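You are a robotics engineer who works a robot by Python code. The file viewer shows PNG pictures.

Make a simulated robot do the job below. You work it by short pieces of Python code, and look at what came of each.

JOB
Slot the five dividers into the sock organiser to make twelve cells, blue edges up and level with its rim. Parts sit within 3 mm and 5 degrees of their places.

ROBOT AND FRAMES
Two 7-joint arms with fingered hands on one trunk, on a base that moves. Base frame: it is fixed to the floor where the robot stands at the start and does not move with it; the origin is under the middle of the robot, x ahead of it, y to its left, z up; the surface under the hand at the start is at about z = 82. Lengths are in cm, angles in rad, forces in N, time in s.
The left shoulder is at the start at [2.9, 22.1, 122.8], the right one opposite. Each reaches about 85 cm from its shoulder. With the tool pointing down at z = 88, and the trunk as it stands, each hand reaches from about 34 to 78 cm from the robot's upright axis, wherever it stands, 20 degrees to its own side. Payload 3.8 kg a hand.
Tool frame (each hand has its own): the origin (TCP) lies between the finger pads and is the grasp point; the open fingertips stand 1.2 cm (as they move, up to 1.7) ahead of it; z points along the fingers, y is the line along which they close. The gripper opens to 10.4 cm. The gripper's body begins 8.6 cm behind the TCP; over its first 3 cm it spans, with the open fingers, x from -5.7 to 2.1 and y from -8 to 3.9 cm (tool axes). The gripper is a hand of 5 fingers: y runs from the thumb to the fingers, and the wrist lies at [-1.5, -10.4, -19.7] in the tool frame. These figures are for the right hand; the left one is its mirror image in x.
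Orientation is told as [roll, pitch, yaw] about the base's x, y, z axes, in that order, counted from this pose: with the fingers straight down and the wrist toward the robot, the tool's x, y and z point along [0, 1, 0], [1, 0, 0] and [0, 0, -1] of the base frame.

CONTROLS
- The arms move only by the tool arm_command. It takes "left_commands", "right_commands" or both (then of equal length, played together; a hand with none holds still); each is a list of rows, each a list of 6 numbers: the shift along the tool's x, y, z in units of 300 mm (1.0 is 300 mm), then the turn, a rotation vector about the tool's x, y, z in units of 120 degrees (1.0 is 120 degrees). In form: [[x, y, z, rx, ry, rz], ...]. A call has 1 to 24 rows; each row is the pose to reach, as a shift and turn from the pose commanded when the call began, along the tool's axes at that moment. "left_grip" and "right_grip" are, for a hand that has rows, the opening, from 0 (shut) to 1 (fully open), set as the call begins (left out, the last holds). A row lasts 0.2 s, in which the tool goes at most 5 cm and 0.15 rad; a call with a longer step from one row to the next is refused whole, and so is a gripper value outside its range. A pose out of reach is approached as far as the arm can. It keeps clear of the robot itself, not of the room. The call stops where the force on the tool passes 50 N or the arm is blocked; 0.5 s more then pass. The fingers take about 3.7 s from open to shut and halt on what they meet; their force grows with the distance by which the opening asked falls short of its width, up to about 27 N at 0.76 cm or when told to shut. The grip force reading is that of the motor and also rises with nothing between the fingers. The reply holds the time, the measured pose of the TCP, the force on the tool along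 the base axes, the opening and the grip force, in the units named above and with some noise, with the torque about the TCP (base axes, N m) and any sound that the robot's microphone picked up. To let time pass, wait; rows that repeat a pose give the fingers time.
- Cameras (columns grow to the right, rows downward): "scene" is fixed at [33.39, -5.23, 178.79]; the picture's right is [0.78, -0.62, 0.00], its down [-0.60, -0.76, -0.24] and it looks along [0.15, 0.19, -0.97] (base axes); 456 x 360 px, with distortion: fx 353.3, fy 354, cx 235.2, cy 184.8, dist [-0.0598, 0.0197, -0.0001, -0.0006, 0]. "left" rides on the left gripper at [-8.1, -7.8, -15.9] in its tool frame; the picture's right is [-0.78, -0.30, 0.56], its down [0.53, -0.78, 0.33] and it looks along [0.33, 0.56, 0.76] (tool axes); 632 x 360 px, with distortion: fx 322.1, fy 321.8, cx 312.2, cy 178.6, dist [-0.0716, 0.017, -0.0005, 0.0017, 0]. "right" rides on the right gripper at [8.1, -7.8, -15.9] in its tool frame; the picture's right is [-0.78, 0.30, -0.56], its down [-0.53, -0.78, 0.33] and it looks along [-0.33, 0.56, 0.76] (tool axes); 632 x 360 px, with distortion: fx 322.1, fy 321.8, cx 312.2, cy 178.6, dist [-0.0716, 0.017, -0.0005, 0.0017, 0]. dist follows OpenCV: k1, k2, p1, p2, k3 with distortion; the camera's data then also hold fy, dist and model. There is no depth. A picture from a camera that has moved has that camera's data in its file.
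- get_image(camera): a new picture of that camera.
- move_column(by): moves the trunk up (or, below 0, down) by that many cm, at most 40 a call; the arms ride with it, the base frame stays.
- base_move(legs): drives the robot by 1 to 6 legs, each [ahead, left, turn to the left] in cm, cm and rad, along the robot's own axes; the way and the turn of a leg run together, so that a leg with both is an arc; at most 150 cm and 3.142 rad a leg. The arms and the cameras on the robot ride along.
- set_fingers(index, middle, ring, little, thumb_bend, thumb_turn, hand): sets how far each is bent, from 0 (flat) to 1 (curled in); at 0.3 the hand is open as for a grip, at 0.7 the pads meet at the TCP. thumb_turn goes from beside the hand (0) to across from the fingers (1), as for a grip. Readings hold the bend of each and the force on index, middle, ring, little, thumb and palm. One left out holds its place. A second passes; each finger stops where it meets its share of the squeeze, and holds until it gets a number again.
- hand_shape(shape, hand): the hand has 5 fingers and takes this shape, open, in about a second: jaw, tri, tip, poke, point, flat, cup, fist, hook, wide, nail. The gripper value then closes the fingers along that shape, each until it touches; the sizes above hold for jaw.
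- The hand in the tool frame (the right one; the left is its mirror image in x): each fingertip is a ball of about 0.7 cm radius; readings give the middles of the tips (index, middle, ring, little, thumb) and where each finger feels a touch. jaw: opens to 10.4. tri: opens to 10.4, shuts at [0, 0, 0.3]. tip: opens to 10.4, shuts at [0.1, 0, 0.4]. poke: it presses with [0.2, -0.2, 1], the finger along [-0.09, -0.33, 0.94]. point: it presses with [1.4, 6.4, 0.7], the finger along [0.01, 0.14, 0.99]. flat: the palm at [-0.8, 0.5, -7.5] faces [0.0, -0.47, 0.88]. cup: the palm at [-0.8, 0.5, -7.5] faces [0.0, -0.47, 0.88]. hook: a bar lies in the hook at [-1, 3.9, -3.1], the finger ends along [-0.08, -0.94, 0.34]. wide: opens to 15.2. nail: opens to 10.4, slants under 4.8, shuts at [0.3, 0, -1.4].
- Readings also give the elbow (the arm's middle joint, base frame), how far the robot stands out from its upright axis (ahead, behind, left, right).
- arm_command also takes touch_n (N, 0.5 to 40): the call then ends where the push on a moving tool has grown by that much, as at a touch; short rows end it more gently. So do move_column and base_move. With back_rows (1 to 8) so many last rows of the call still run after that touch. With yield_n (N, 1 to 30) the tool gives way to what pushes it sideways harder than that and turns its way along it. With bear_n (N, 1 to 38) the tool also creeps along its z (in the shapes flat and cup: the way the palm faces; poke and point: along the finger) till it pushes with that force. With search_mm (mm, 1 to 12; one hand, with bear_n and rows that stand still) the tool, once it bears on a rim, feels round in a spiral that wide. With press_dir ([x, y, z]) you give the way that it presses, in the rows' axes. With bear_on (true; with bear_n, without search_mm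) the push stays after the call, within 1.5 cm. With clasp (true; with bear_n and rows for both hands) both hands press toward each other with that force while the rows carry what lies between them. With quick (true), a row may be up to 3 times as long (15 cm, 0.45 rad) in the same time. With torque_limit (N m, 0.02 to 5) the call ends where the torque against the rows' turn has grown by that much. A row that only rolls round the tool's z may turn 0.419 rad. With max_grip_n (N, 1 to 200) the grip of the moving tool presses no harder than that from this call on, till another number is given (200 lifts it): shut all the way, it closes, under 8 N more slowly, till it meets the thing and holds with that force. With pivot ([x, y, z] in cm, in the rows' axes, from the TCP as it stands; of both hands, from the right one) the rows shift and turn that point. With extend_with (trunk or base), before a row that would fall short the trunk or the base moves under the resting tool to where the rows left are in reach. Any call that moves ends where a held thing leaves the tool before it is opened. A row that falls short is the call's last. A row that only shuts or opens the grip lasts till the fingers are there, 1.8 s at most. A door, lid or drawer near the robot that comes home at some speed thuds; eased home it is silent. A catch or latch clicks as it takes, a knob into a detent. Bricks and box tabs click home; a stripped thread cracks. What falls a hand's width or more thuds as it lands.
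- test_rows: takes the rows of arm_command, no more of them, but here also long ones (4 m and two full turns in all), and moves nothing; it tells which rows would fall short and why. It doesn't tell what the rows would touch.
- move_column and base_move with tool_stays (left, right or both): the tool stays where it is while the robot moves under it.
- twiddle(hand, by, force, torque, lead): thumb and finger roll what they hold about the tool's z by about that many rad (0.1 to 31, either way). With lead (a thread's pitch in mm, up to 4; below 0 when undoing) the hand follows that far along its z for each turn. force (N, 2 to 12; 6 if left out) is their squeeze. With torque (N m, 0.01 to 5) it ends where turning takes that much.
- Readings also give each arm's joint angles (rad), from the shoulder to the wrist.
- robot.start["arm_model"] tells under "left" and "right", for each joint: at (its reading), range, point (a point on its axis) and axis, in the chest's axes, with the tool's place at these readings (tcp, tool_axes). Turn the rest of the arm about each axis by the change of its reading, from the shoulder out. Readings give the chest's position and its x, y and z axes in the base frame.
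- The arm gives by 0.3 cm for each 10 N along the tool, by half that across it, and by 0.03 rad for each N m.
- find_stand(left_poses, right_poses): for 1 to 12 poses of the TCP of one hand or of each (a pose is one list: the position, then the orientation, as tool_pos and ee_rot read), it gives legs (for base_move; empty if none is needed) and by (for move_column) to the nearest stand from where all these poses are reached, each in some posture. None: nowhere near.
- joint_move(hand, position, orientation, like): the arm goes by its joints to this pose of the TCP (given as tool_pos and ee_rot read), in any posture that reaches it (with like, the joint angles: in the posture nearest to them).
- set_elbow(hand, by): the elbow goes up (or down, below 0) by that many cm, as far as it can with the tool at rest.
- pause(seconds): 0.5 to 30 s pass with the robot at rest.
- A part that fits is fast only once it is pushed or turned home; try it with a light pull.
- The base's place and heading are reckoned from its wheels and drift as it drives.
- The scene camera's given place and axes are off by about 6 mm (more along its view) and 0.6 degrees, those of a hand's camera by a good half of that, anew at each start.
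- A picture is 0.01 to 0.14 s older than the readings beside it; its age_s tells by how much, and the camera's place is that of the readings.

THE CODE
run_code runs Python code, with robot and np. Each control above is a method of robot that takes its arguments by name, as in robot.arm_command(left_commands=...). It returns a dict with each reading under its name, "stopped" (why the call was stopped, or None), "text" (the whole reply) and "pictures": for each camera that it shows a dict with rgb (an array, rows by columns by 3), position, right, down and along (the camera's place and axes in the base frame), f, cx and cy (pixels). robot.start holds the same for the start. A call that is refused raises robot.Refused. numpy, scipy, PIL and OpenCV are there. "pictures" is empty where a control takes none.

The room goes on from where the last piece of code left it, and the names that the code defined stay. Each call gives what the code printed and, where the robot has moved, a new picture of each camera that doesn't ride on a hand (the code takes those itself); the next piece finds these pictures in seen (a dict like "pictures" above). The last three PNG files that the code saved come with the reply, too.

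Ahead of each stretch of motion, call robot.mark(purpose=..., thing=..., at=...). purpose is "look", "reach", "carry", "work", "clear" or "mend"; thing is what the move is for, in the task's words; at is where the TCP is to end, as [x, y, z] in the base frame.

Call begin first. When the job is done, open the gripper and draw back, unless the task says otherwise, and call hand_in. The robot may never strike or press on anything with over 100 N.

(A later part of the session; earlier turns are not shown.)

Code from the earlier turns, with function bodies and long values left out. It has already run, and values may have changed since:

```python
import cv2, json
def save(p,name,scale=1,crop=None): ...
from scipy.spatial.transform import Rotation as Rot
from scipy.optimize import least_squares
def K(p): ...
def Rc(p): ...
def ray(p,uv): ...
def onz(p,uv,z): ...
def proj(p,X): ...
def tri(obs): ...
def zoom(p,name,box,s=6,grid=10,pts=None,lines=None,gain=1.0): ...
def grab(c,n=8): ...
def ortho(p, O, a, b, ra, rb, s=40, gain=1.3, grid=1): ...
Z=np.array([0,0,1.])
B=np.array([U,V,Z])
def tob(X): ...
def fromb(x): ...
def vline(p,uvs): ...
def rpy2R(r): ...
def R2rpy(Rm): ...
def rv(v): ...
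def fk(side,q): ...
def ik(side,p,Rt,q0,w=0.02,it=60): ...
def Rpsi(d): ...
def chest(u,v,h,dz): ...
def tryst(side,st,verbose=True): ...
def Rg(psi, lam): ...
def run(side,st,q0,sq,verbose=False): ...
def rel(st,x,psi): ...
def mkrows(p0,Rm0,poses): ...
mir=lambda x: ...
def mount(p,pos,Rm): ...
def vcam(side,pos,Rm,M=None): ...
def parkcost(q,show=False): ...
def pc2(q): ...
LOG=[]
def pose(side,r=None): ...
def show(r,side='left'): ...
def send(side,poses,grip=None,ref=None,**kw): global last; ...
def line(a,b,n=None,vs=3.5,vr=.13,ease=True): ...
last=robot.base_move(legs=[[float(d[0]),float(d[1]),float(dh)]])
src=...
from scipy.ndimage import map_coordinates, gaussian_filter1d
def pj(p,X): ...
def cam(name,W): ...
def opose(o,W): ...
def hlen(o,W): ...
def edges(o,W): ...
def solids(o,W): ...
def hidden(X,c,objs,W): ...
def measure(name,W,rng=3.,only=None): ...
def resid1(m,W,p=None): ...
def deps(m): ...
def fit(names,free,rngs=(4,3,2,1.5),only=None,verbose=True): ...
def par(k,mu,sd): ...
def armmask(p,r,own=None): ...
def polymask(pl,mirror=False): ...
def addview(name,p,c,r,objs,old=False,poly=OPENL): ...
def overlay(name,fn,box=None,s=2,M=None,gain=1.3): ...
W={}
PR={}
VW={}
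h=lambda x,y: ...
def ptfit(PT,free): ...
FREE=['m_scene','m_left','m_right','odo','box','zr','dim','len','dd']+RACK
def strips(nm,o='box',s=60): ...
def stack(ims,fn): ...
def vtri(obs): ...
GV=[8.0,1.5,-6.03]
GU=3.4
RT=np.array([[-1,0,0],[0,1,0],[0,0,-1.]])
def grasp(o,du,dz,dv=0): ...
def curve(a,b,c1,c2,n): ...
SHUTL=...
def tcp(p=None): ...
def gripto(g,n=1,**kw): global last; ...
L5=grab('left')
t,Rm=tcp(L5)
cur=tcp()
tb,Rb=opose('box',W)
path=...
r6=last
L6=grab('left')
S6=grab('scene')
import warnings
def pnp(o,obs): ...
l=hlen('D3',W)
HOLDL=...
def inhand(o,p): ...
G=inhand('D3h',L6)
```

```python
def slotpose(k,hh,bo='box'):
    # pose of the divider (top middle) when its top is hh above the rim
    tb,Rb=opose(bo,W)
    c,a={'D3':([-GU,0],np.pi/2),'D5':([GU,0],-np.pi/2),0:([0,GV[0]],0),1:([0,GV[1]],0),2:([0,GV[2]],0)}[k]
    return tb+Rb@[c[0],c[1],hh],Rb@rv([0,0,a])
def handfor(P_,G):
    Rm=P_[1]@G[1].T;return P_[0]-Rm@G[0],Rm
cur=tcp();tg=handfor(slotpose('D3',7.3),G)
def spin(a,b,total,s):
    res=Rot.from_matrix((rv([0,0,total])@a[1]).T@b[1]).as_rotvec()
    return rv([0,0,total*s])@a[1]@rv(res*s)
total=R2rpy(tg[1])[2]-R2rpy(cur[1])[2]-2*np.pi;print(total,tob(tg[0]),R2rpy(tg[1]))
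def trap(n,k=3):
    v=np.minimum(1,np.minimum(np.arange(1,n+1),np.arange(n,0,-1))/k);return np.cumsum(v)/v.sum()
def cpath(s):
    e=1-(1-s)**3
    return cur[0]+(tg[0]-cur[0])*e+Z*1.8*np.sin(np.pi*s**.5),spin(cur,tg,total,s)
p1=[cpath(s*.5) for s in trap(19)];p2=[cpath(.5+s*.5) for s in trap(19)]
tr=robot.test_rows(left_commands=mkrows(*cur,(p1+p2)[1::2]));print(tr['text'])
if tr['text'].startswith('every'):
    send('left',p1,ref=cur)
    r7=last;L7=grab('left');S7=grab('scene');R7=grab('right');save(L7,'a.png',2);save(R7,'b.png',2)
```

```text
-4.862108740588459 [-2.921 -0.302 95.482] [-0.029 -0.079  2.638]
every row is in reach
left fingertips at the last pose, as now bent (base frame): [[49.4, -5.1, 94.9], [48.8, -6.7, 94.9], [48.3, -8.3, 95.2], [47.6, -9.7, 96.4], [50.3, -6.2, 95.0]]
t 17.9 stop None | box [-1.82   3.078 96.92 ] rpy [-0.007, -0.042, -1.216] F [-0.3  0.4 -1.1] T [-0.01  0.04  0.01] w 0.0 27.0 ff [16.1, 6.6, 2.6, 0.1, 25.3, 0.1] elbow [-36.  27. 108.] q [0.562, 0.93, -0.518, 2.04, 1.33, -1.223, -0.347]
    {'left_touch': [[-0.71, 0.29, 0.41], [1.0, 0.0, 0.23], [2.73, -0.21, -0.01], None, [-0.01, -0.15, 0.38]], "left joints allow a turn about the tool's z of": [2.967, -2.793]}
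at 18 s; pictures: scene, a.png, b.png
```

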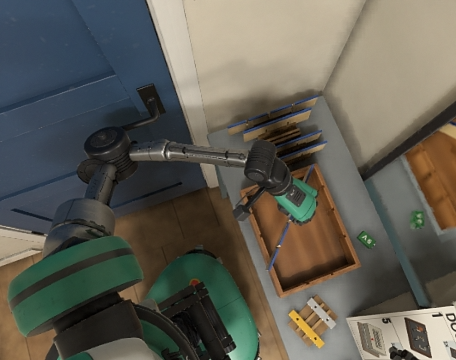

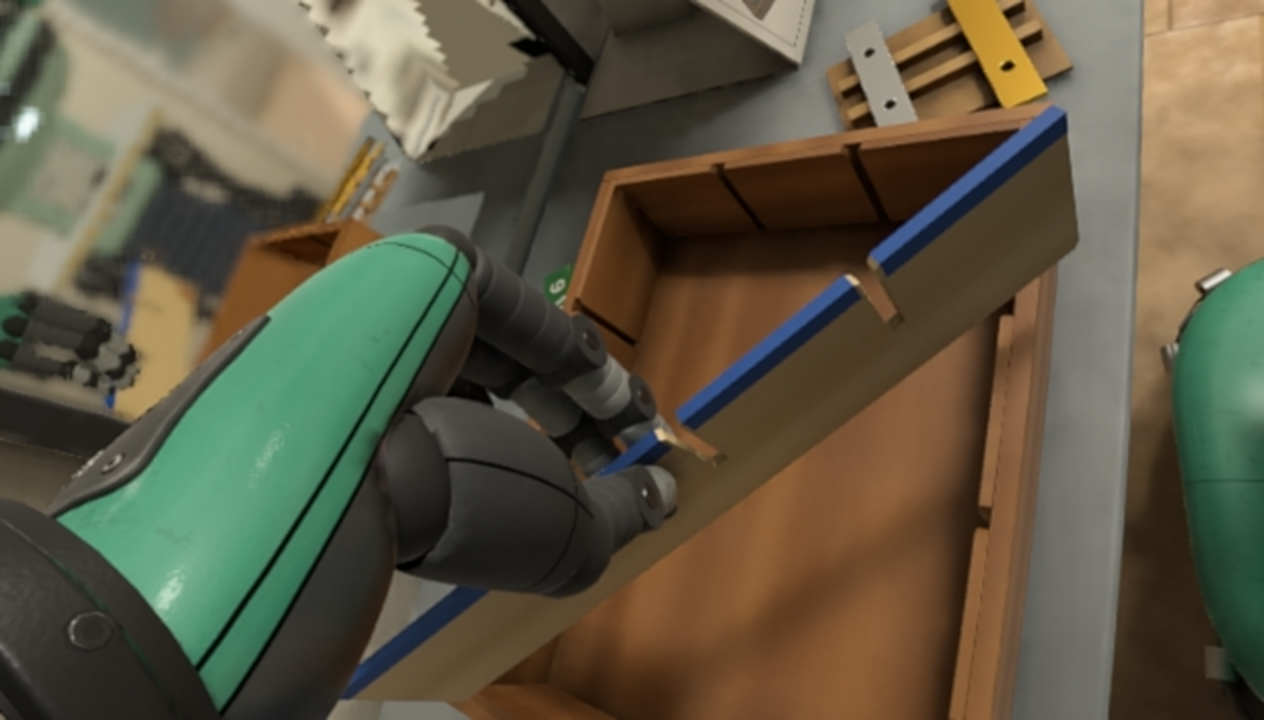

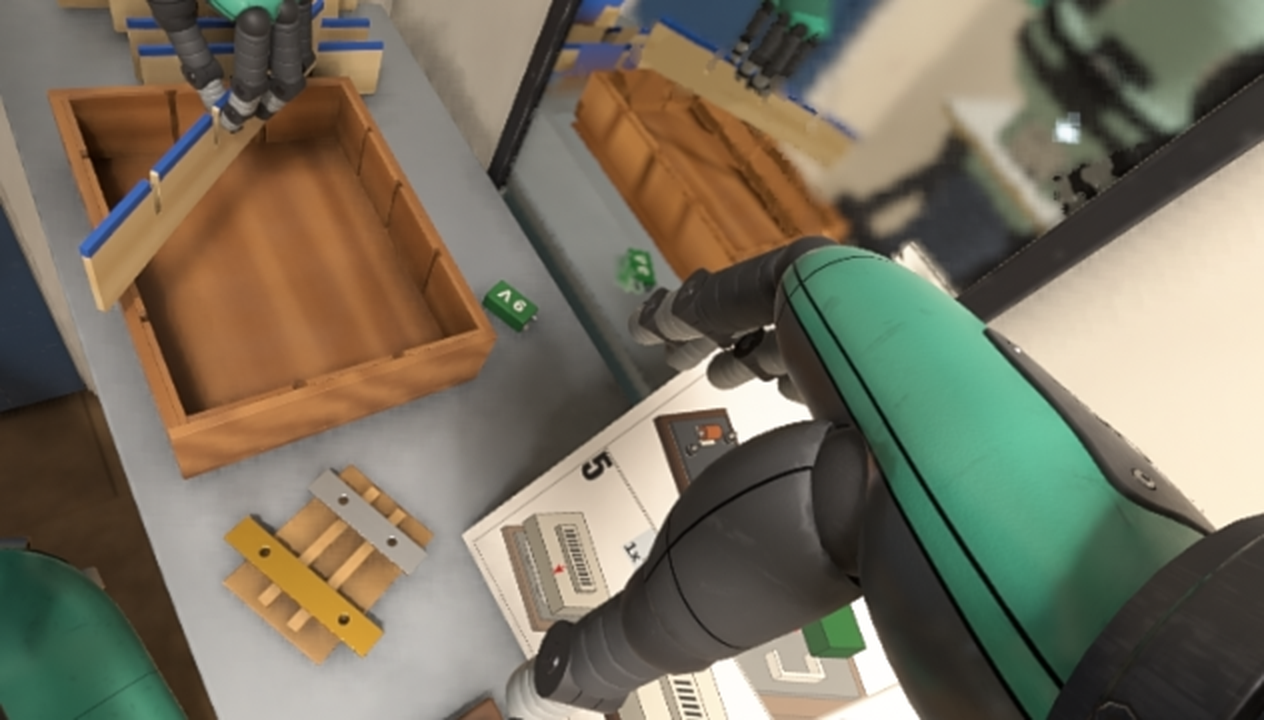

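```python
def setpose(o,P_,sd=[1,1,1,.2,.1,.2]):
    par(o,np.r_[tob(P_[0]),Rot.from_matrix(B@P_[1]).as_euler('xyz')],sd)
def blue(p):
    a=p['rgbf'];return np.clip((a[...,2]-a[...,0])/(a.sum(2)+20)*6,0,1)
def coarse(o,names,piv):
    t,Rm=opose(o,W);l=hlen(o,W);X=np.c_[np.linspace(-l+.3,l-.3,60),np.zeros(60),-.3*np.ones(60)];best=(-1,)
    cs=[(cam(n,W),cv2.GaussianBlur(blue(VW[n]['p']),(0,0),2.5 if n[0]=='L' else 1)) for n in names]
    for a in np.arange(-.25,.25,.005):
        Q=Rm@rv([0,0,a]);tt=piv+Q@Rm.T@(t-piv);sc=0
        for p,bl in cs:
            uv=pj(p,X@Q.T+tt);sc+=map_coordinates(bl,[uv[:,1],uv[:,0]],order=1).sum()
        if sc>best[0]: best=(sc,tt,Q)
    setpose(o,best[1:])
NK=[7];PLACED=[];BO=['box']
def look(k,G,pics=None,co=True,cams='LSR'):
    i=NK[0];NK[0]+=1;o='%s_%d'%(k,i)
    pics=pics or (grab('left'),grab('scene'),grab('right'))
    t,Rm=tcp(pics[0]);setpose(o,(t+Rm@G[0],Rm@G[1]));objs=[BO[0],o]+PLACED
    addview('L%d'%i,pics[0],'left',last,objs,poly=HOLDL);addview('S%d'%i,pics[1],'scene',last,objs);addview('R%d'%i,pics[2],'right',last,objs)
    names=[c+str(i) for c in cams]
    if co: coarse(o,names,t)
    fit(names,[o]+['n_'+n for n in names],(5,4,3,2,1.5,1.2),verbose=2)
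    return i,o,inhand(o,pics[0])
for k in list(PR):
    if k.startswith('n_'): PR[k]=(PR[k][0],np.array([.06]*3+[.002]*3))
src2=src.replace("[.04]*3+[.0015]*3","[.06]*3+[.002]*3");exec(src2)
i,o,G=look('D3',G,(L7,S7,R7))
CAL=['S1','L0','R0','R1','R2','L2','L3','L4','L7','S7','R7'];CALO=[o]
fit(CAL,FREE+CALO+['n_'+n for n in CAL],(2,1.5,1.2),verbose=2);G=inhand(o,L7)
overlay('L7','a.png');overlay('R7','b.png',(0,0,260,250),4)
```

```text
D3_7 [-2.0291  2.7883 97.807  -0.0408  0.0082 -2.3348] +- [0.016 0.018 0.024 0.002 0.002 0.001]
n_L7 [-0.0179 -0.0694  0.0113  0.0005  0.0015 -0.0005] +- [0.036 0.04  0.021 0.001 0.001 0.001]
n_R7 [ 0.0268 -0.0169 -0.0998  0.001   0.0015  0.0012] +- [0.042 0.043 0.033 0.001 0.001 0.001]
{'L7': 0.13, 'S7': 0.1, 'R7': 0.16}
in hand [-0.317  0.198 -0.883] [-0.083  0.021  0.139]
m_scene [ 0.1143 -0.4198 -1.6264 -0.0021 -0.0043 -0.0102] +- [0.207 0.218 0.226 0.002 0.002 0.002]
m_left [-0.2079  0.0345  0.4737 -0.0098  0.004   0.0048] +- [0.114 0.087 0.14  0.002 0.001 0.002]
m_right [ 0.2139 -0.1607  0.286   0.001  -0.0002  0.0006] +- [0.137 0.122 0.147 0.002 0.002 0.002]
odo [ 0.0029 -0.0173  0.0048] +- [0.068 0.082 0.001]
box [0.4256 0.1066 0.007 ] +- [0.055 0.05  0.002]
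zr [89.0689] +- [0.186]
dim [11.095  14.624   9.9945 13.5162  5.9605  6.7436] +- [0.019 0.025 0.017 0.023 0.054 0.058]
len [27.5988 20.6349] +- [0.048 0.036]
dd [5.9721 0.4417 0.694 ] +- [0.022 0.006 0.012]
D1 [ 6.2208 19.5344 88.9257 -0.0011  0.0017  0.0048] +- [0.046 0.048 0.187 0.002 0.002 0.002]
D2 [ 6.1991 22.95   88.914  -0.0031  0.0002  0.0043] +- [0.047 0.049 0.187 0.002 0.002 0.002]
D3 [ 6.2028 26.3532 88.9097 -0.0032  0.0019  0.0047] +- [0.051 0.052 0.189 0.002 0.002 0.002]
D4 [ 6.1501 29.7406 88.9334 -0.0035 -0.0002  0.0036] +- [0.053 0.056 0.191 0.004 0.003 0.002]
D5 [ 6.1704 33.1494 88.8889 -0.001   0.0017  0.0048] +- [0.057 0.06  0.192 0.004 0.002 0.002]
D3_7 [-2.0067  2.8312 97.8124 -0.0423  0.0077 -2.335 ] +- [0.052 0.047 0.186 0.002 0.002 0.002]
n_L0 [-0.0037  0.0359  0.0273 -0.0011 -0.001   0.0016] +- [0.054 0.054 0.051 0.002 0.001 0.001]
n_R0 [-0.003   0.0525  0.0351 -0.001  -0.0002 -0.0003] +- [0.052 0.052 0.051 0.001 0.001 0.001]
n_R1 [ 0.0142 -0.0127  0.0305  0.0004  0.0002 -0.0011] +- [0.05  0.05  0.047 0.001 0.001 0.001]
n_R2 [-0.0234 -0.0248  0.0139 -0.0001 -0.0011  0.0005] +- [0.049 0.048 0.044 0.001 0.001 0.001]
n_L2 [ 0.0072 -0.0075  0.0112  0.001  -0.0002  0.0003] +- [0.049 0.049 0.041 0.001 0.001 0.001]
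n_L3 [ 0.0055 -0.0185 -0.0577 -0.0003  0.0014 -0.0014] +- [0.044 0.043 0.039 0.001 0.001 0.001]
n_L4 [-0.0093  0.0174  0.0435 -0.0007 -0.0004  0.0001] +- [0.044 0.043 0.04  0.001 0.001 0.001]
n_L7 [-0.008  -0.0258 -0.0055 -0.0001  0.0007 -0.0001] +- [0.051 0.053 0.045 0.002 0.002 0.001]
n_R7 [ 0.0208 -0.0215 -0.0681  0.0009  0.0011  0.0009] +- [0.049 0.05  0.044 0.001 0.001 0.001]
{'S1': 0.12, 'L0': 0.09, 'R0': 0.1, 'R1': 0.12, 'R2': 0.12, 'L2': 0.11, 'L3': 0.07, 'L4': 0.08, 'L7': 0.11, 'S7': 0.09, 'R7': 0.13}
in hand [-0.273  0.178 -0.889] [-0.084  0.021  0.139]
at 18 s; pictures: a.png, b.png
```

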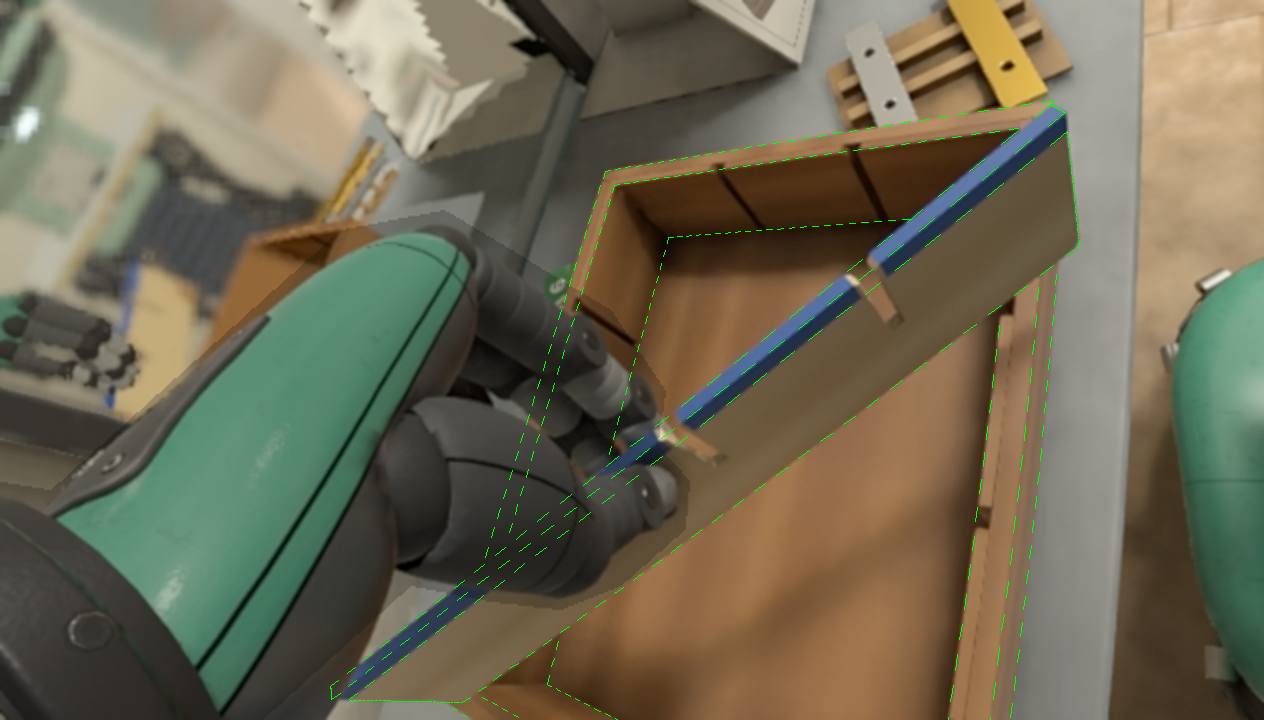

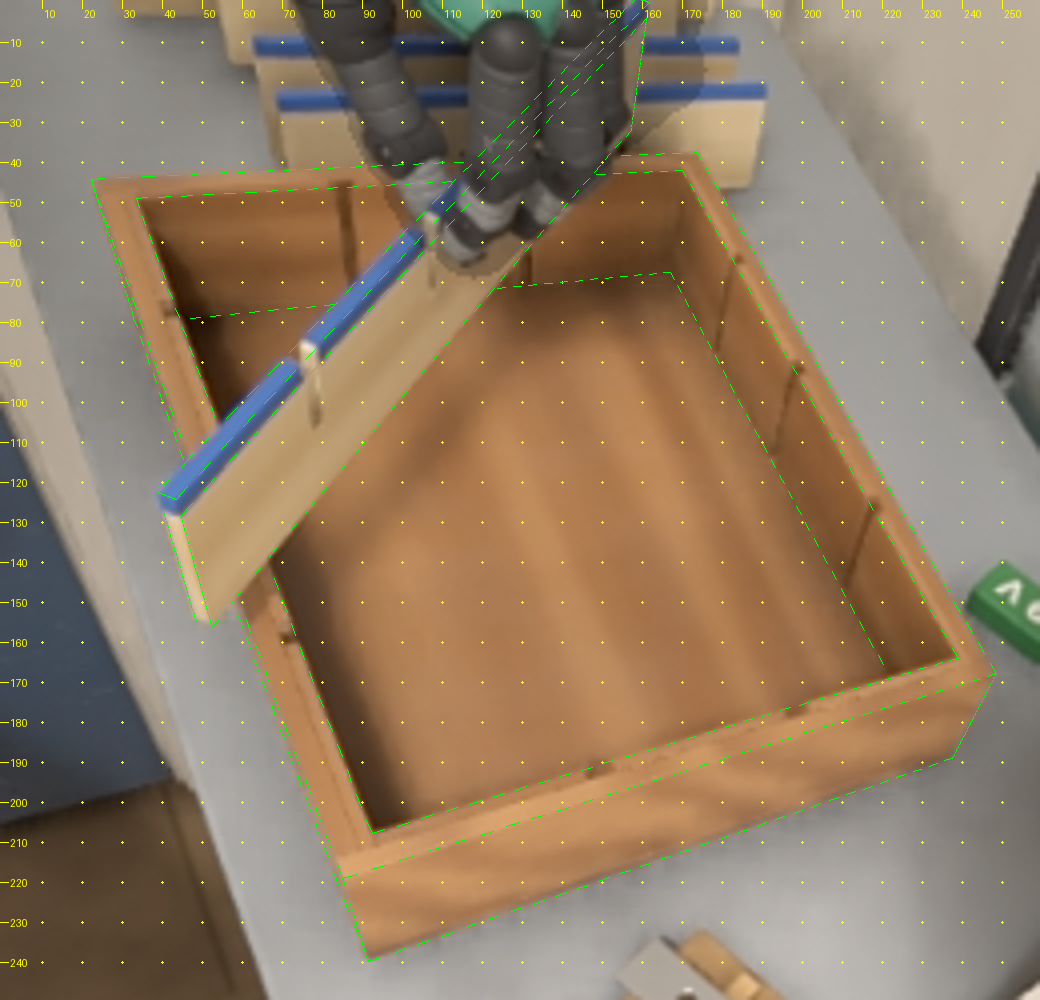

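```python
cur=tcp();tg=handfor(slotpose('D3',6.9),G)
total=(R2rpy(tg[1])[2]-R2rpy(cur[1])[2])%(2*np.pi)-2*np.pi;print(total)
p2=[(cur[0]+(tg[0]-cur[0])*[s,s,s**3],spin(cur,tg,total,s)) for s in trap(21,4)]
tr=robot.test_rows(left_commands=mkrows(*cur,p2));print(tr['text'])
def report(k,o,slot=None):
    slot=k if slot is None else slot
    t,Rm=opose(o,W);ts,Rs=slotpose(slot,0,BO[0]);l=hlen(o,W);H=W['dd'][0]
    for nm,x in [('top mid',[0,0,0]),('low +end',[l,0,-H]),('low -end',[-l,0,-H])]: print(nm,Rs.T@(t+Rm@x-ts))
    print('angles',Rot.from_matrix(Rs.T@Rm).as_euler('xyz'))
if tr['text'].startswith('every'):
    send('left',p2,ref=cur)
    i,o,G=look('D3',G);report('D3',o)
    overlay('L%d'%i,'a.png');overlay('R%d'%i,'b.png',(0,0,260,250),4);overlay('S%d'%i,'c.png',(225,150,375,305),6)
```

```text
-2.3704790484736846
every row is in reach
left fingertips at the last pose, as now bent (base frame): [[49.4, -5.1, 94.5], [48.9, -6.8, 94.5], [48.4, -8.3, 94.9], [47.9, -9.8, 96.1], [50.5, -6.3, 94.6]]
t 22.7 stop None | box [-2.741 -0.27  94.93 ] rpy [-0.01, -0.09, 2.696] F [ 0.8 -0.7 -0.7] T [ 0.   -0.01  0.  ] w 0.0 27.0 ff [15.6, 7.0, 2.2, 0.0, 24.9, 0.0] elbow [-17.  16. 119.] q [1.517, 0.382, -1.669, 1.262, 1.936, -2.011, -2.477]
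    {'left_touch': [[-0.65, 0.29, 0.3], [1.04, 0.1, 0.26], [2.58, -0.21, 0.0], None, [0.01, -0.23, 0.33]], "left joints allow a turn about the tool's z of": [0.524, -5.236]}
D3_8 [-2.877   0.054  95.805   0.0094 -0.0038  1.5945] +- [0.021 0.035 0.033 0.002 0.003 0.002]
n_L8 [-0.0242  0.0398 -0.0712 -0.0013 -0.0009 -0.0013] +- [0.04  0.036 0.028 0.001 0.001 0.001]
n_R8 [ 0.0208 -0.024  -0.0597  0.0009  0.0009  0.0008] +- [0.042 0.045 0.035 0.001 0.001 0.001]
{'L8': 0.12, 'S8': 0.08, 'R8': 0.14}
in hand [-0.146  0.06  -1.02 ] [-0.079  0.018  0.156]
top mid [-0.03  -0.097  6.736]
low +end [13.789  0.191  0.817]
low -end [-13.805  -0.272   0.712]
angles [ 0.009 -0.004  0.017]
at 23 s; pictures: scene, a.png, b.png, c.png
```

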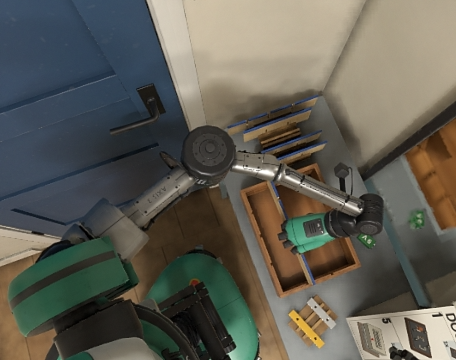

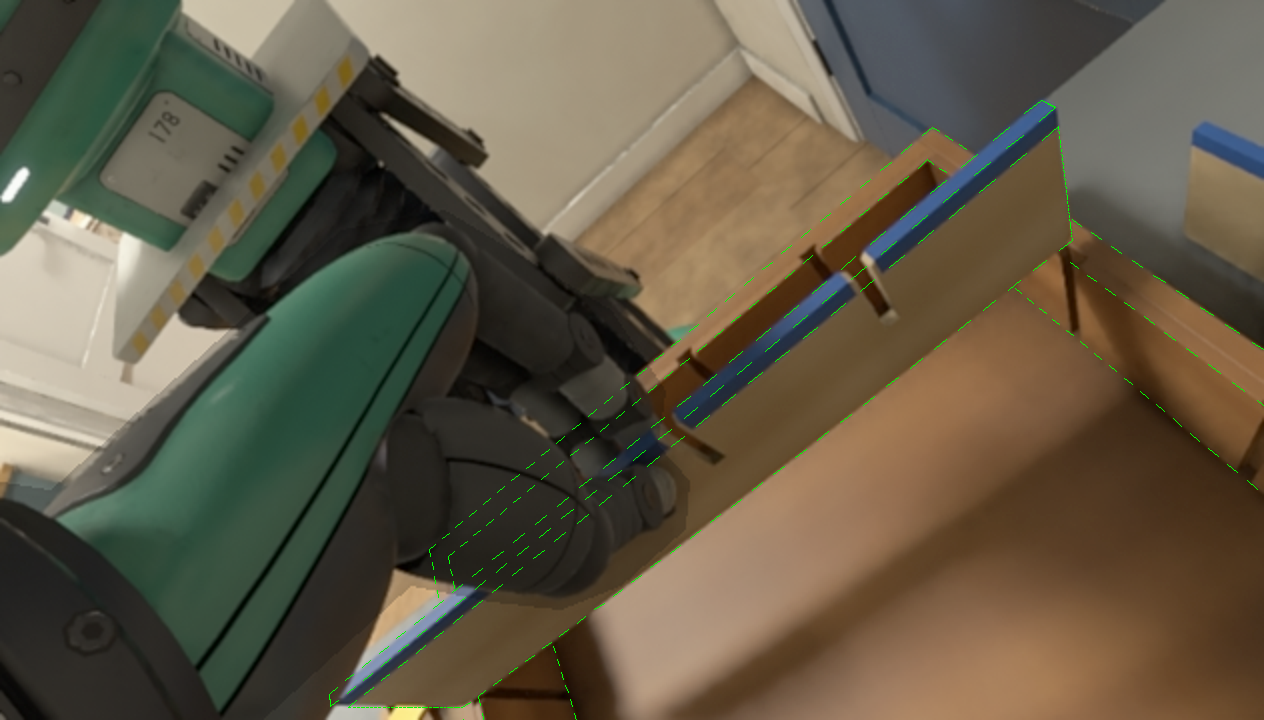

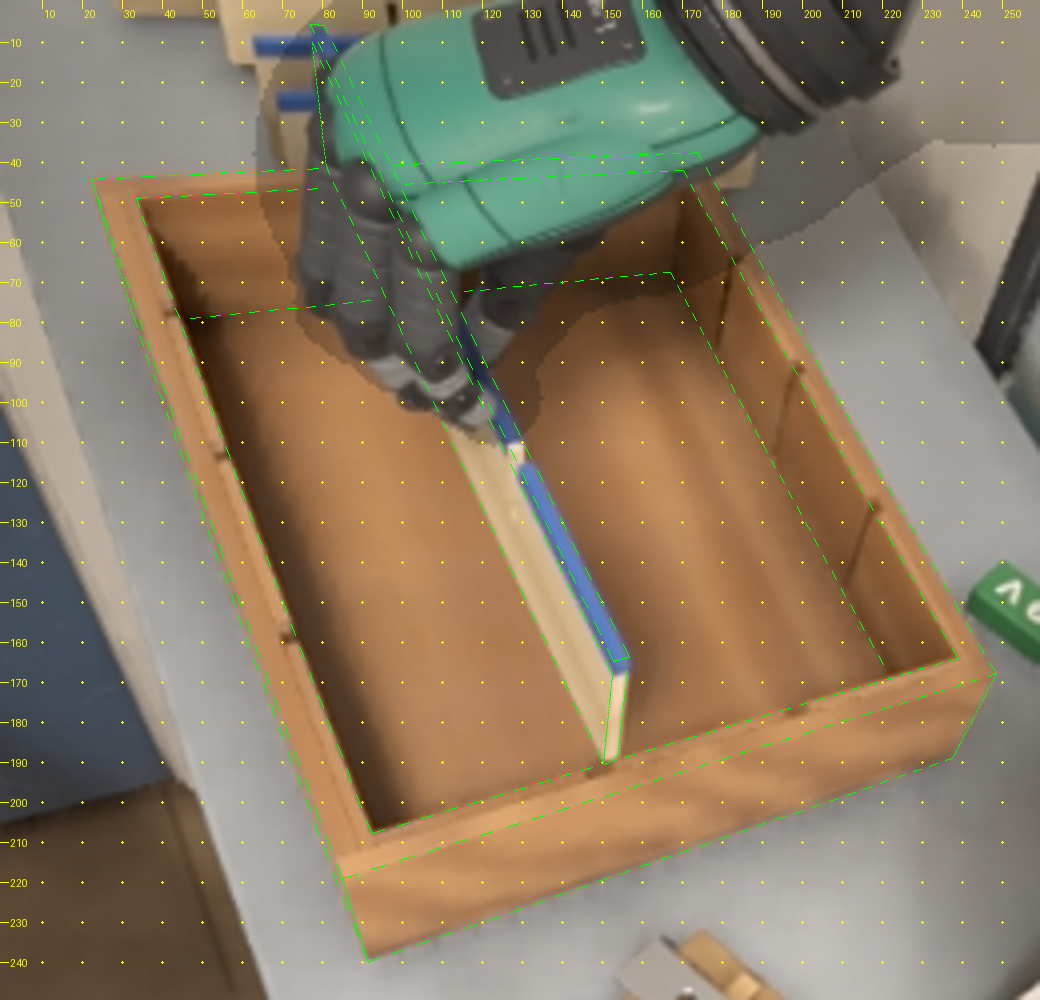

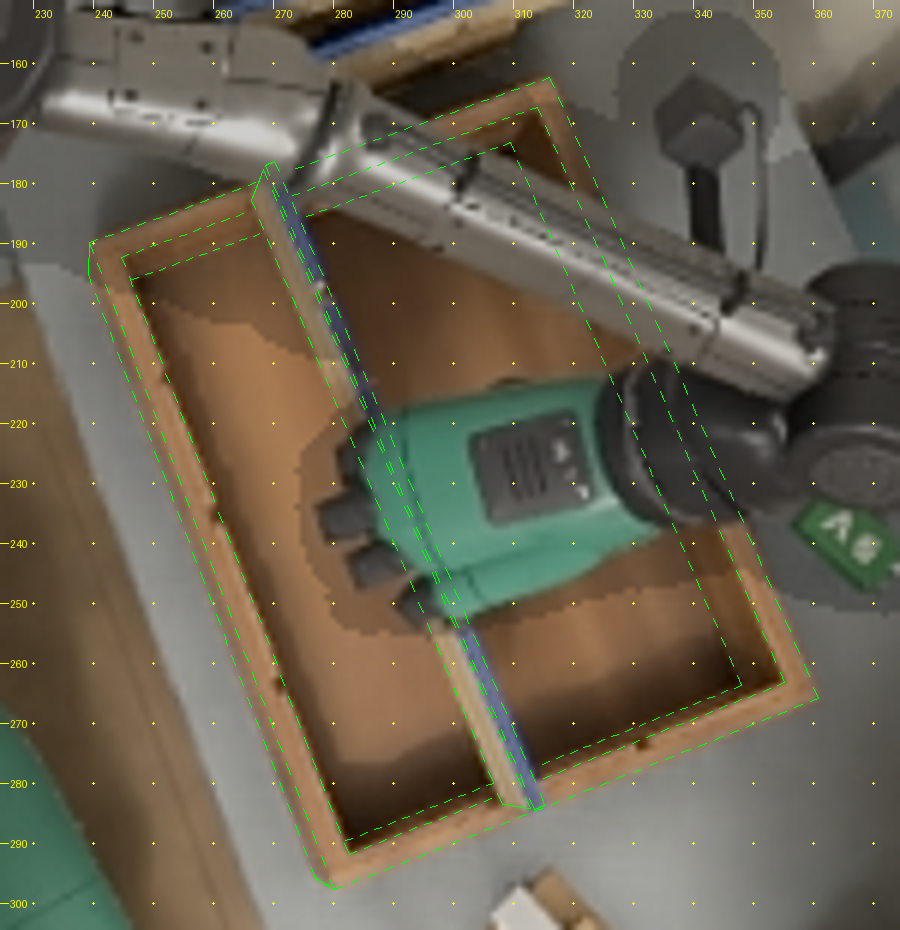

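```python
CAL+=['L8','S8','R8'];CALO+=[o]
fit(CAL,FREE+CALO+['n_'+n for n in CAL],(1.5,1.2),verbose=0);G=inhand(o,VW['L8']['p']);report('D3',o);print(W['box'],W['m_left'],W['len'],W['dim'])
cur=tcp(VW['L%d'%i]['p']);tg=handfor(slotpose('D3',6.15),G)
send('left',line(cur,tg,3),ref=cur,touch_n=2.5)
i,o,G=look('D3',G,co=False);report('D3',o)
overlay('L%d'%i,'a.png',(470,30,600,180),8);overlay('R%d'%i,'b.png',(110,150,190,215),12)
```

```text
in hand [-0.154  0.094 -0.999] [-0.079  0.018  0.155]
top mid [-0.025 -0.104  6.722]
low +end [13.79   0.182  0.804]
low -end [-13.797  -0.279   0.701]
angles [ 0.009 -0.004  0.017]
[0.385 0.113 0.006] [-0.216  0.071  0.463 -0.009  0.004  0.005] [27.591 20.631] [11.092 14.618  9.987 13.509  5.95   6.718]
t 23.8 stop None | box [-3.046 -0.464 94.18 ] rpy [-0.009, -0.081, 2.676] F [-0.3 -0.2 -0.6] T [0.01 0.01 0.  ] w 0.0 26.8 ff [16.1, 6.5, 2.6, 0.1, 24.9, 0.0] elbow [-17.  16. 121.] q [1.595, 0.372, -1.799, 1.276, 2.011, -1.934, -2.515]
    {'left_touch': [[-0.56, 0.36, 0.29], [1.04, -0.01, 0.3], [2.63, -0.17, -0.06], None, [0.1, -0.21, 0.28]], "left joints allow a turn about the tool's z of": [0.524, -5.236]}
D3_9 [-2.9959 -0.0411 95.201   0.003  -0.0033  1.5746] +- [0.02  0.036 0.031 0.002 0.003 0.002]
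n_L9 [-0.0982 -0.1175  0.0367  0.0037 -0.0024 -0.0013] +- [0.04  0.034 0.023 0.001 0.001 0.001]
n_R9 [ 0.0278 -0.0149 -0.0507  0.0006  0.0006  0.0007] +- [0.041 0.045 0.034 0.001 0.001 0.001]
{'L9': 0.11, 'S9': 0.08, 'R9': 0.12}
in hand [-0.15   0.363 -1.   ] [-0.076  0.016  0.152]
top mid [-0.132 -0.018  6.136]
low +end [13.683 -0.036  0.212]
low -end [-13.908   0.034   0.12 ]
angles [ 0.003 -0.003 -0.003]
at 24 s; pictures: scene, a.png, b.png
```

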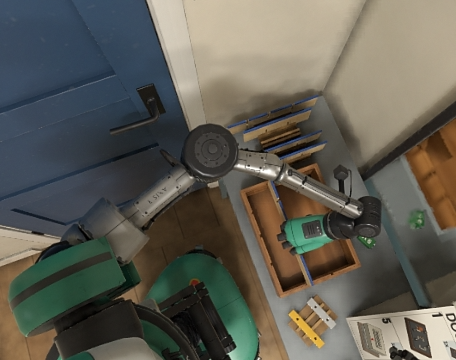

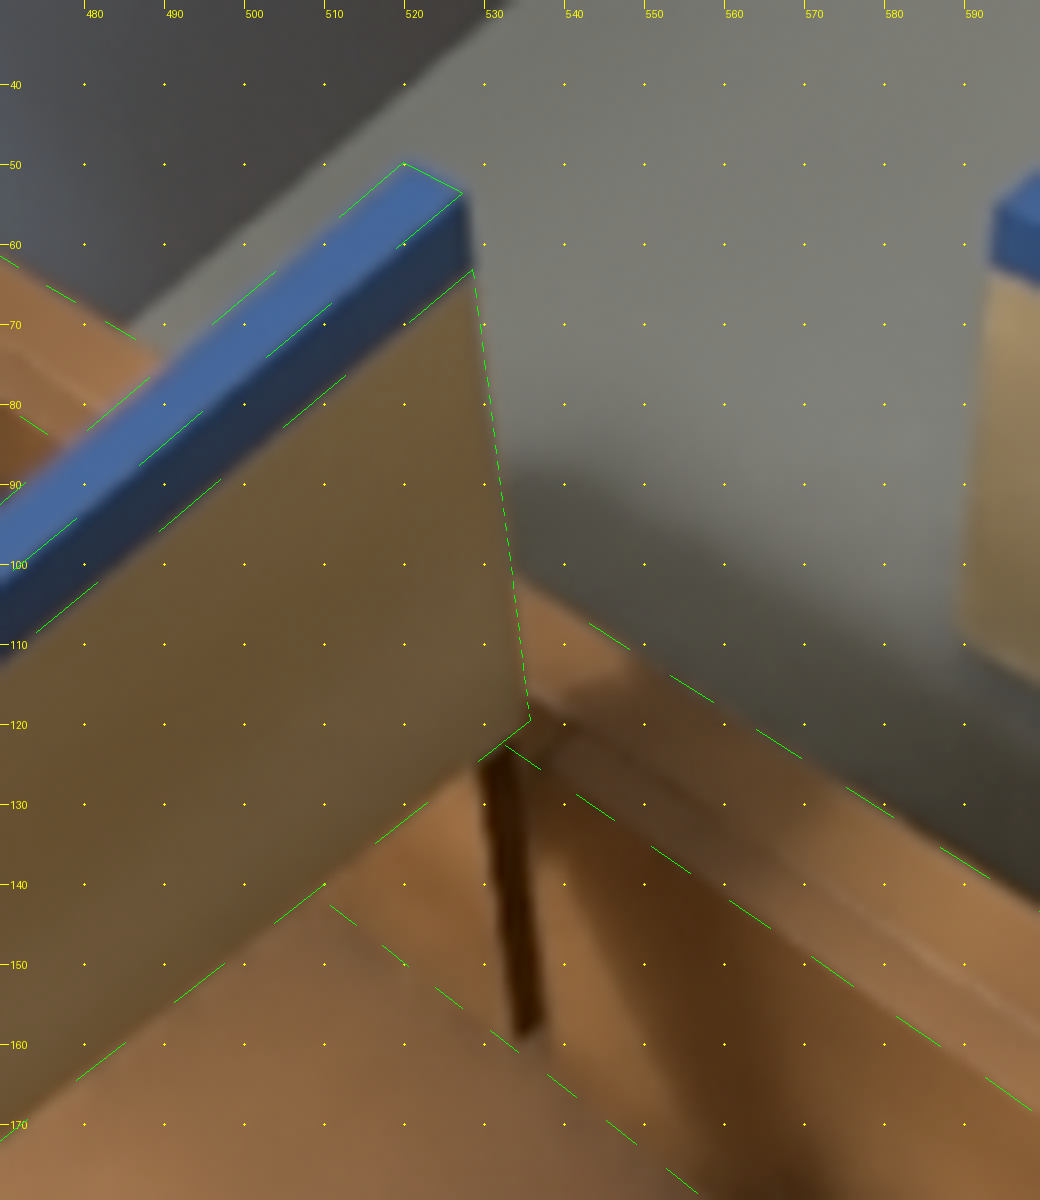

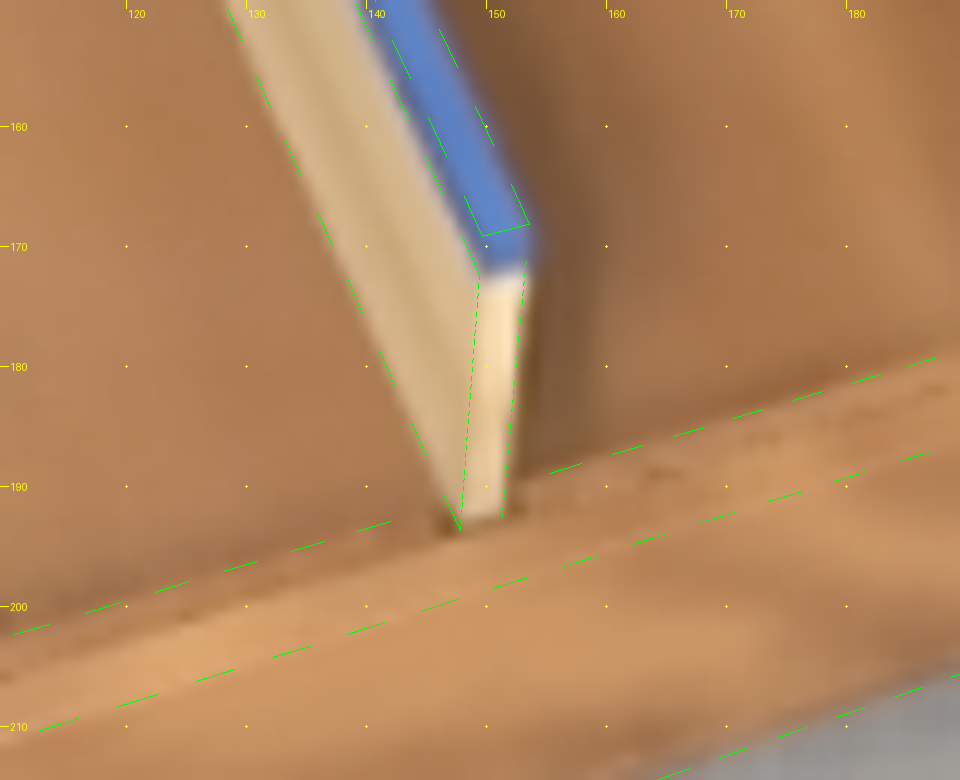

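```python
cur=tcp(VW['L%d'%i]['p'])
send('left',[handfor(slotpose('D3',z),G) for z in (6.1,5.9,5.6,5.2,4.7,4.2)],ref=cur,touch_n=3)
i,o,G=look('D3',G,co=False);report('D3',o)
overlay('L%d'%i,'a.png');overlay('R%d'%i,'b.png',(110,150,190,215),12)
```

```text
t 25.5 stop None | box [-3.122 -0.1   92.5  ] rpy [-0.005, -0.073, 2.679] F [-0.6  0.6 -0.9] T [-0.03  0.   -0.01] w 0.0 27.3 ff [16.2, 5.8, 2.9, 0.0, 25.0, 0.1] elbow [-17.  16. 121.] q [1.592, 0.365, -1.854, 1.265, 2.014, -1.881, -2.545]
    {'left_touch': [[-0.53, 0.33, 0.45], [1.19, 0.0, 0.35], [2.54, -0.13, 0.02], None, [0.07, -0.18, 0.34]], "left joints allow a turn about the tool's z of": [0.524, -5.236]}
D3_10 [-3.0858  0.1977 93.413  -0.0077  0.0057  1.5764] +- [0.023 0.044 0.036 0.002 0.004 0.002]
n_L10 [ 0.0222 -0.0191 -0.1175  0.0009  0.0005  0.0002] +- [0.039 0.034 0.023 0.001 0.001 0.001]
n_R10 [ 0.0254 -0.0149 -0.0526  0.0008  0.0007  0.0006] +- [0.042 0.046 0.035 0.001 0.001 0.001]
{'L10': 0.11, 'S10': 0.08, 'R10': 0.12}
in hand [-0.286  0.104 -1.   ] [-0.08   0.023  0.153]
top mid [0.107 0.07  4.348]
low +end [13.868  0.014 -1.701]
low -end [-13.723   0.034  -1.543]
angles [-0.008  0.006 -0.001]
at 25 s; pictures: scene, a.png, b.png
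```

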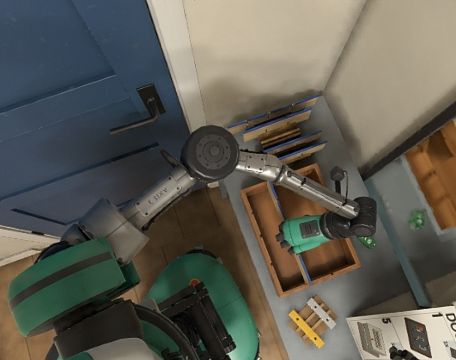

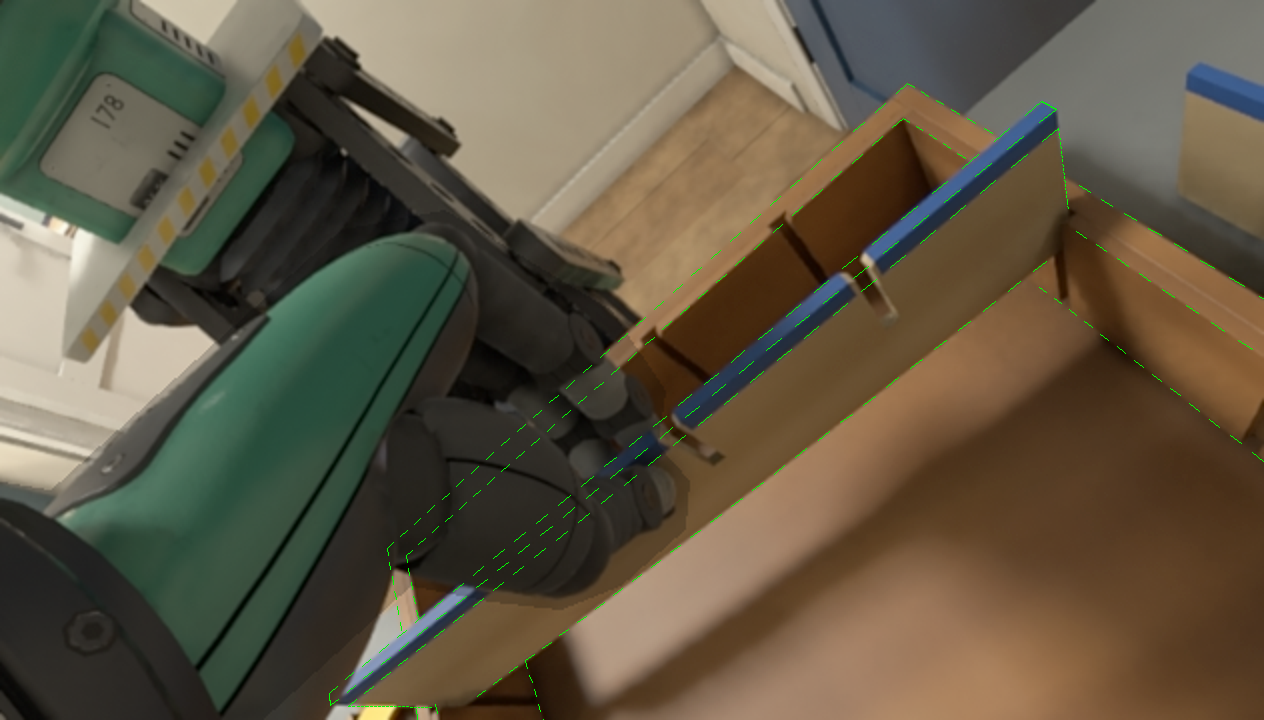

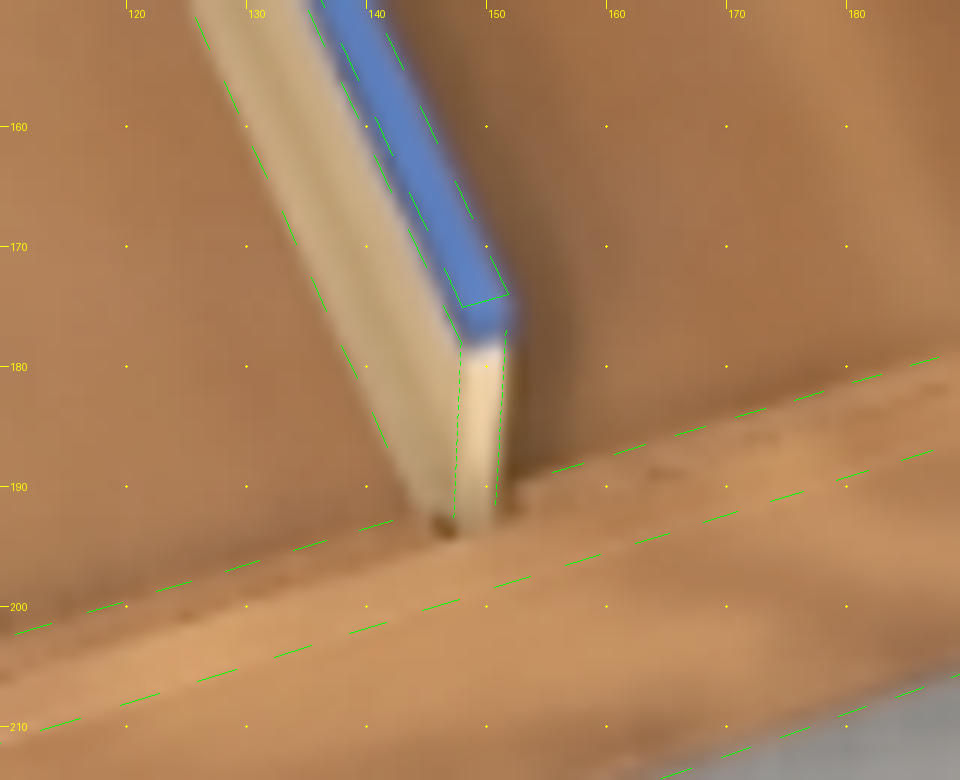

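```python
def down(slot,i,G,zs,gain=.5,**kw):
    cur=tcp(VW['L%d'%i]['p']);P_=(cur[0]+cur[1]@G[0],cur[1]@G[1]);rows=[]
    for z in zs:
        ts,Rs=slotpose(slot,z,BO[0]);d=(ts-P_[0])*[gain,gain,1];w=Rot.from_matrix(P_[1].T@Rs).as_rotvec()
        rows.append(handfor((P_[0]+d,P_[1]@rv(w*gain)),G))
    return send('left',rows,ref=cur,**kw)
down('D3',i,G,[3.9,3.4,2.9,2.4,1.9,1.4,.9,.5,.2,0,-.2,-.35],touch_n=5)
i,o,G=look('D3',G,co=False);report('D3',o)
overlay('L%d'%i,'a.png');overlay('R%d'%i,'b.png',(0,0,260,250),4)
```

```text
t 28.5 stop stopped in row 12 (left hand): the force on the tool changed by as much as was asked; the commanded pose now lies on the row's line, as far along as the tool got | box [-3.05  -0.224 88.1  ] rpy [-0.01, -0.081, 2.678] F [-0.3  0.   1.1] T [0.05 0.02 0.  ] w 0.0 27.0 ff [16.5, 5.9, 3.1, 0.0, 25.3, 0.0] elbow [-16.  15. 119.] q [1.525, 0.318, -1.892, 1.182, 1.981, -1.831, -2.594]
    {'left_touch': [[-0.62, 0.32, 0.36], [1.11, -0.03, 0.25], [2.56, -0.15, -0.03], None, [0.11, -0.16, 0.34]], "left joints allow a turn about the tool's z of": [0.524, -2.443], 'stopped in row 12 (left hand)': "the force on the tool changed by as much as was asked; the commanded pose now lies on the row's line, as far along as the tool got"}
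D3_11 [-2.997   0.2237 89.0761  0.0047  0.0008  1.5762] +- [0.02  0.04  0.034 0.003 0.003 0.002]
n_L11 [-0.0364 -0.0329  0.0064  0.0018 -0.0006 -0.0002] +- [0.037 0.034 0.037 0.001 0.002 0.001]
n_R11 [ 0.0232 -0.0155 -0.0414  0.0007  0.0006  0.0006] +- [0.043 0.044 0.036 0.001 0.001 0.001]
{'L11': 0.11, 'S11': 0.07, 'R11': 0.12}
in hand [-0.283  0.292 -0.863] [-0.076  0.021  0.153]
top mid [ 0.132 -0.019  0.011]
low +end [13.923 -0.005 -5.97 ]
low -end [-13.668   0.022  -5.948]
angles [ 0.005  0.001 -0.001]
at 28 s; pictures: scene, a.png, b.png
```

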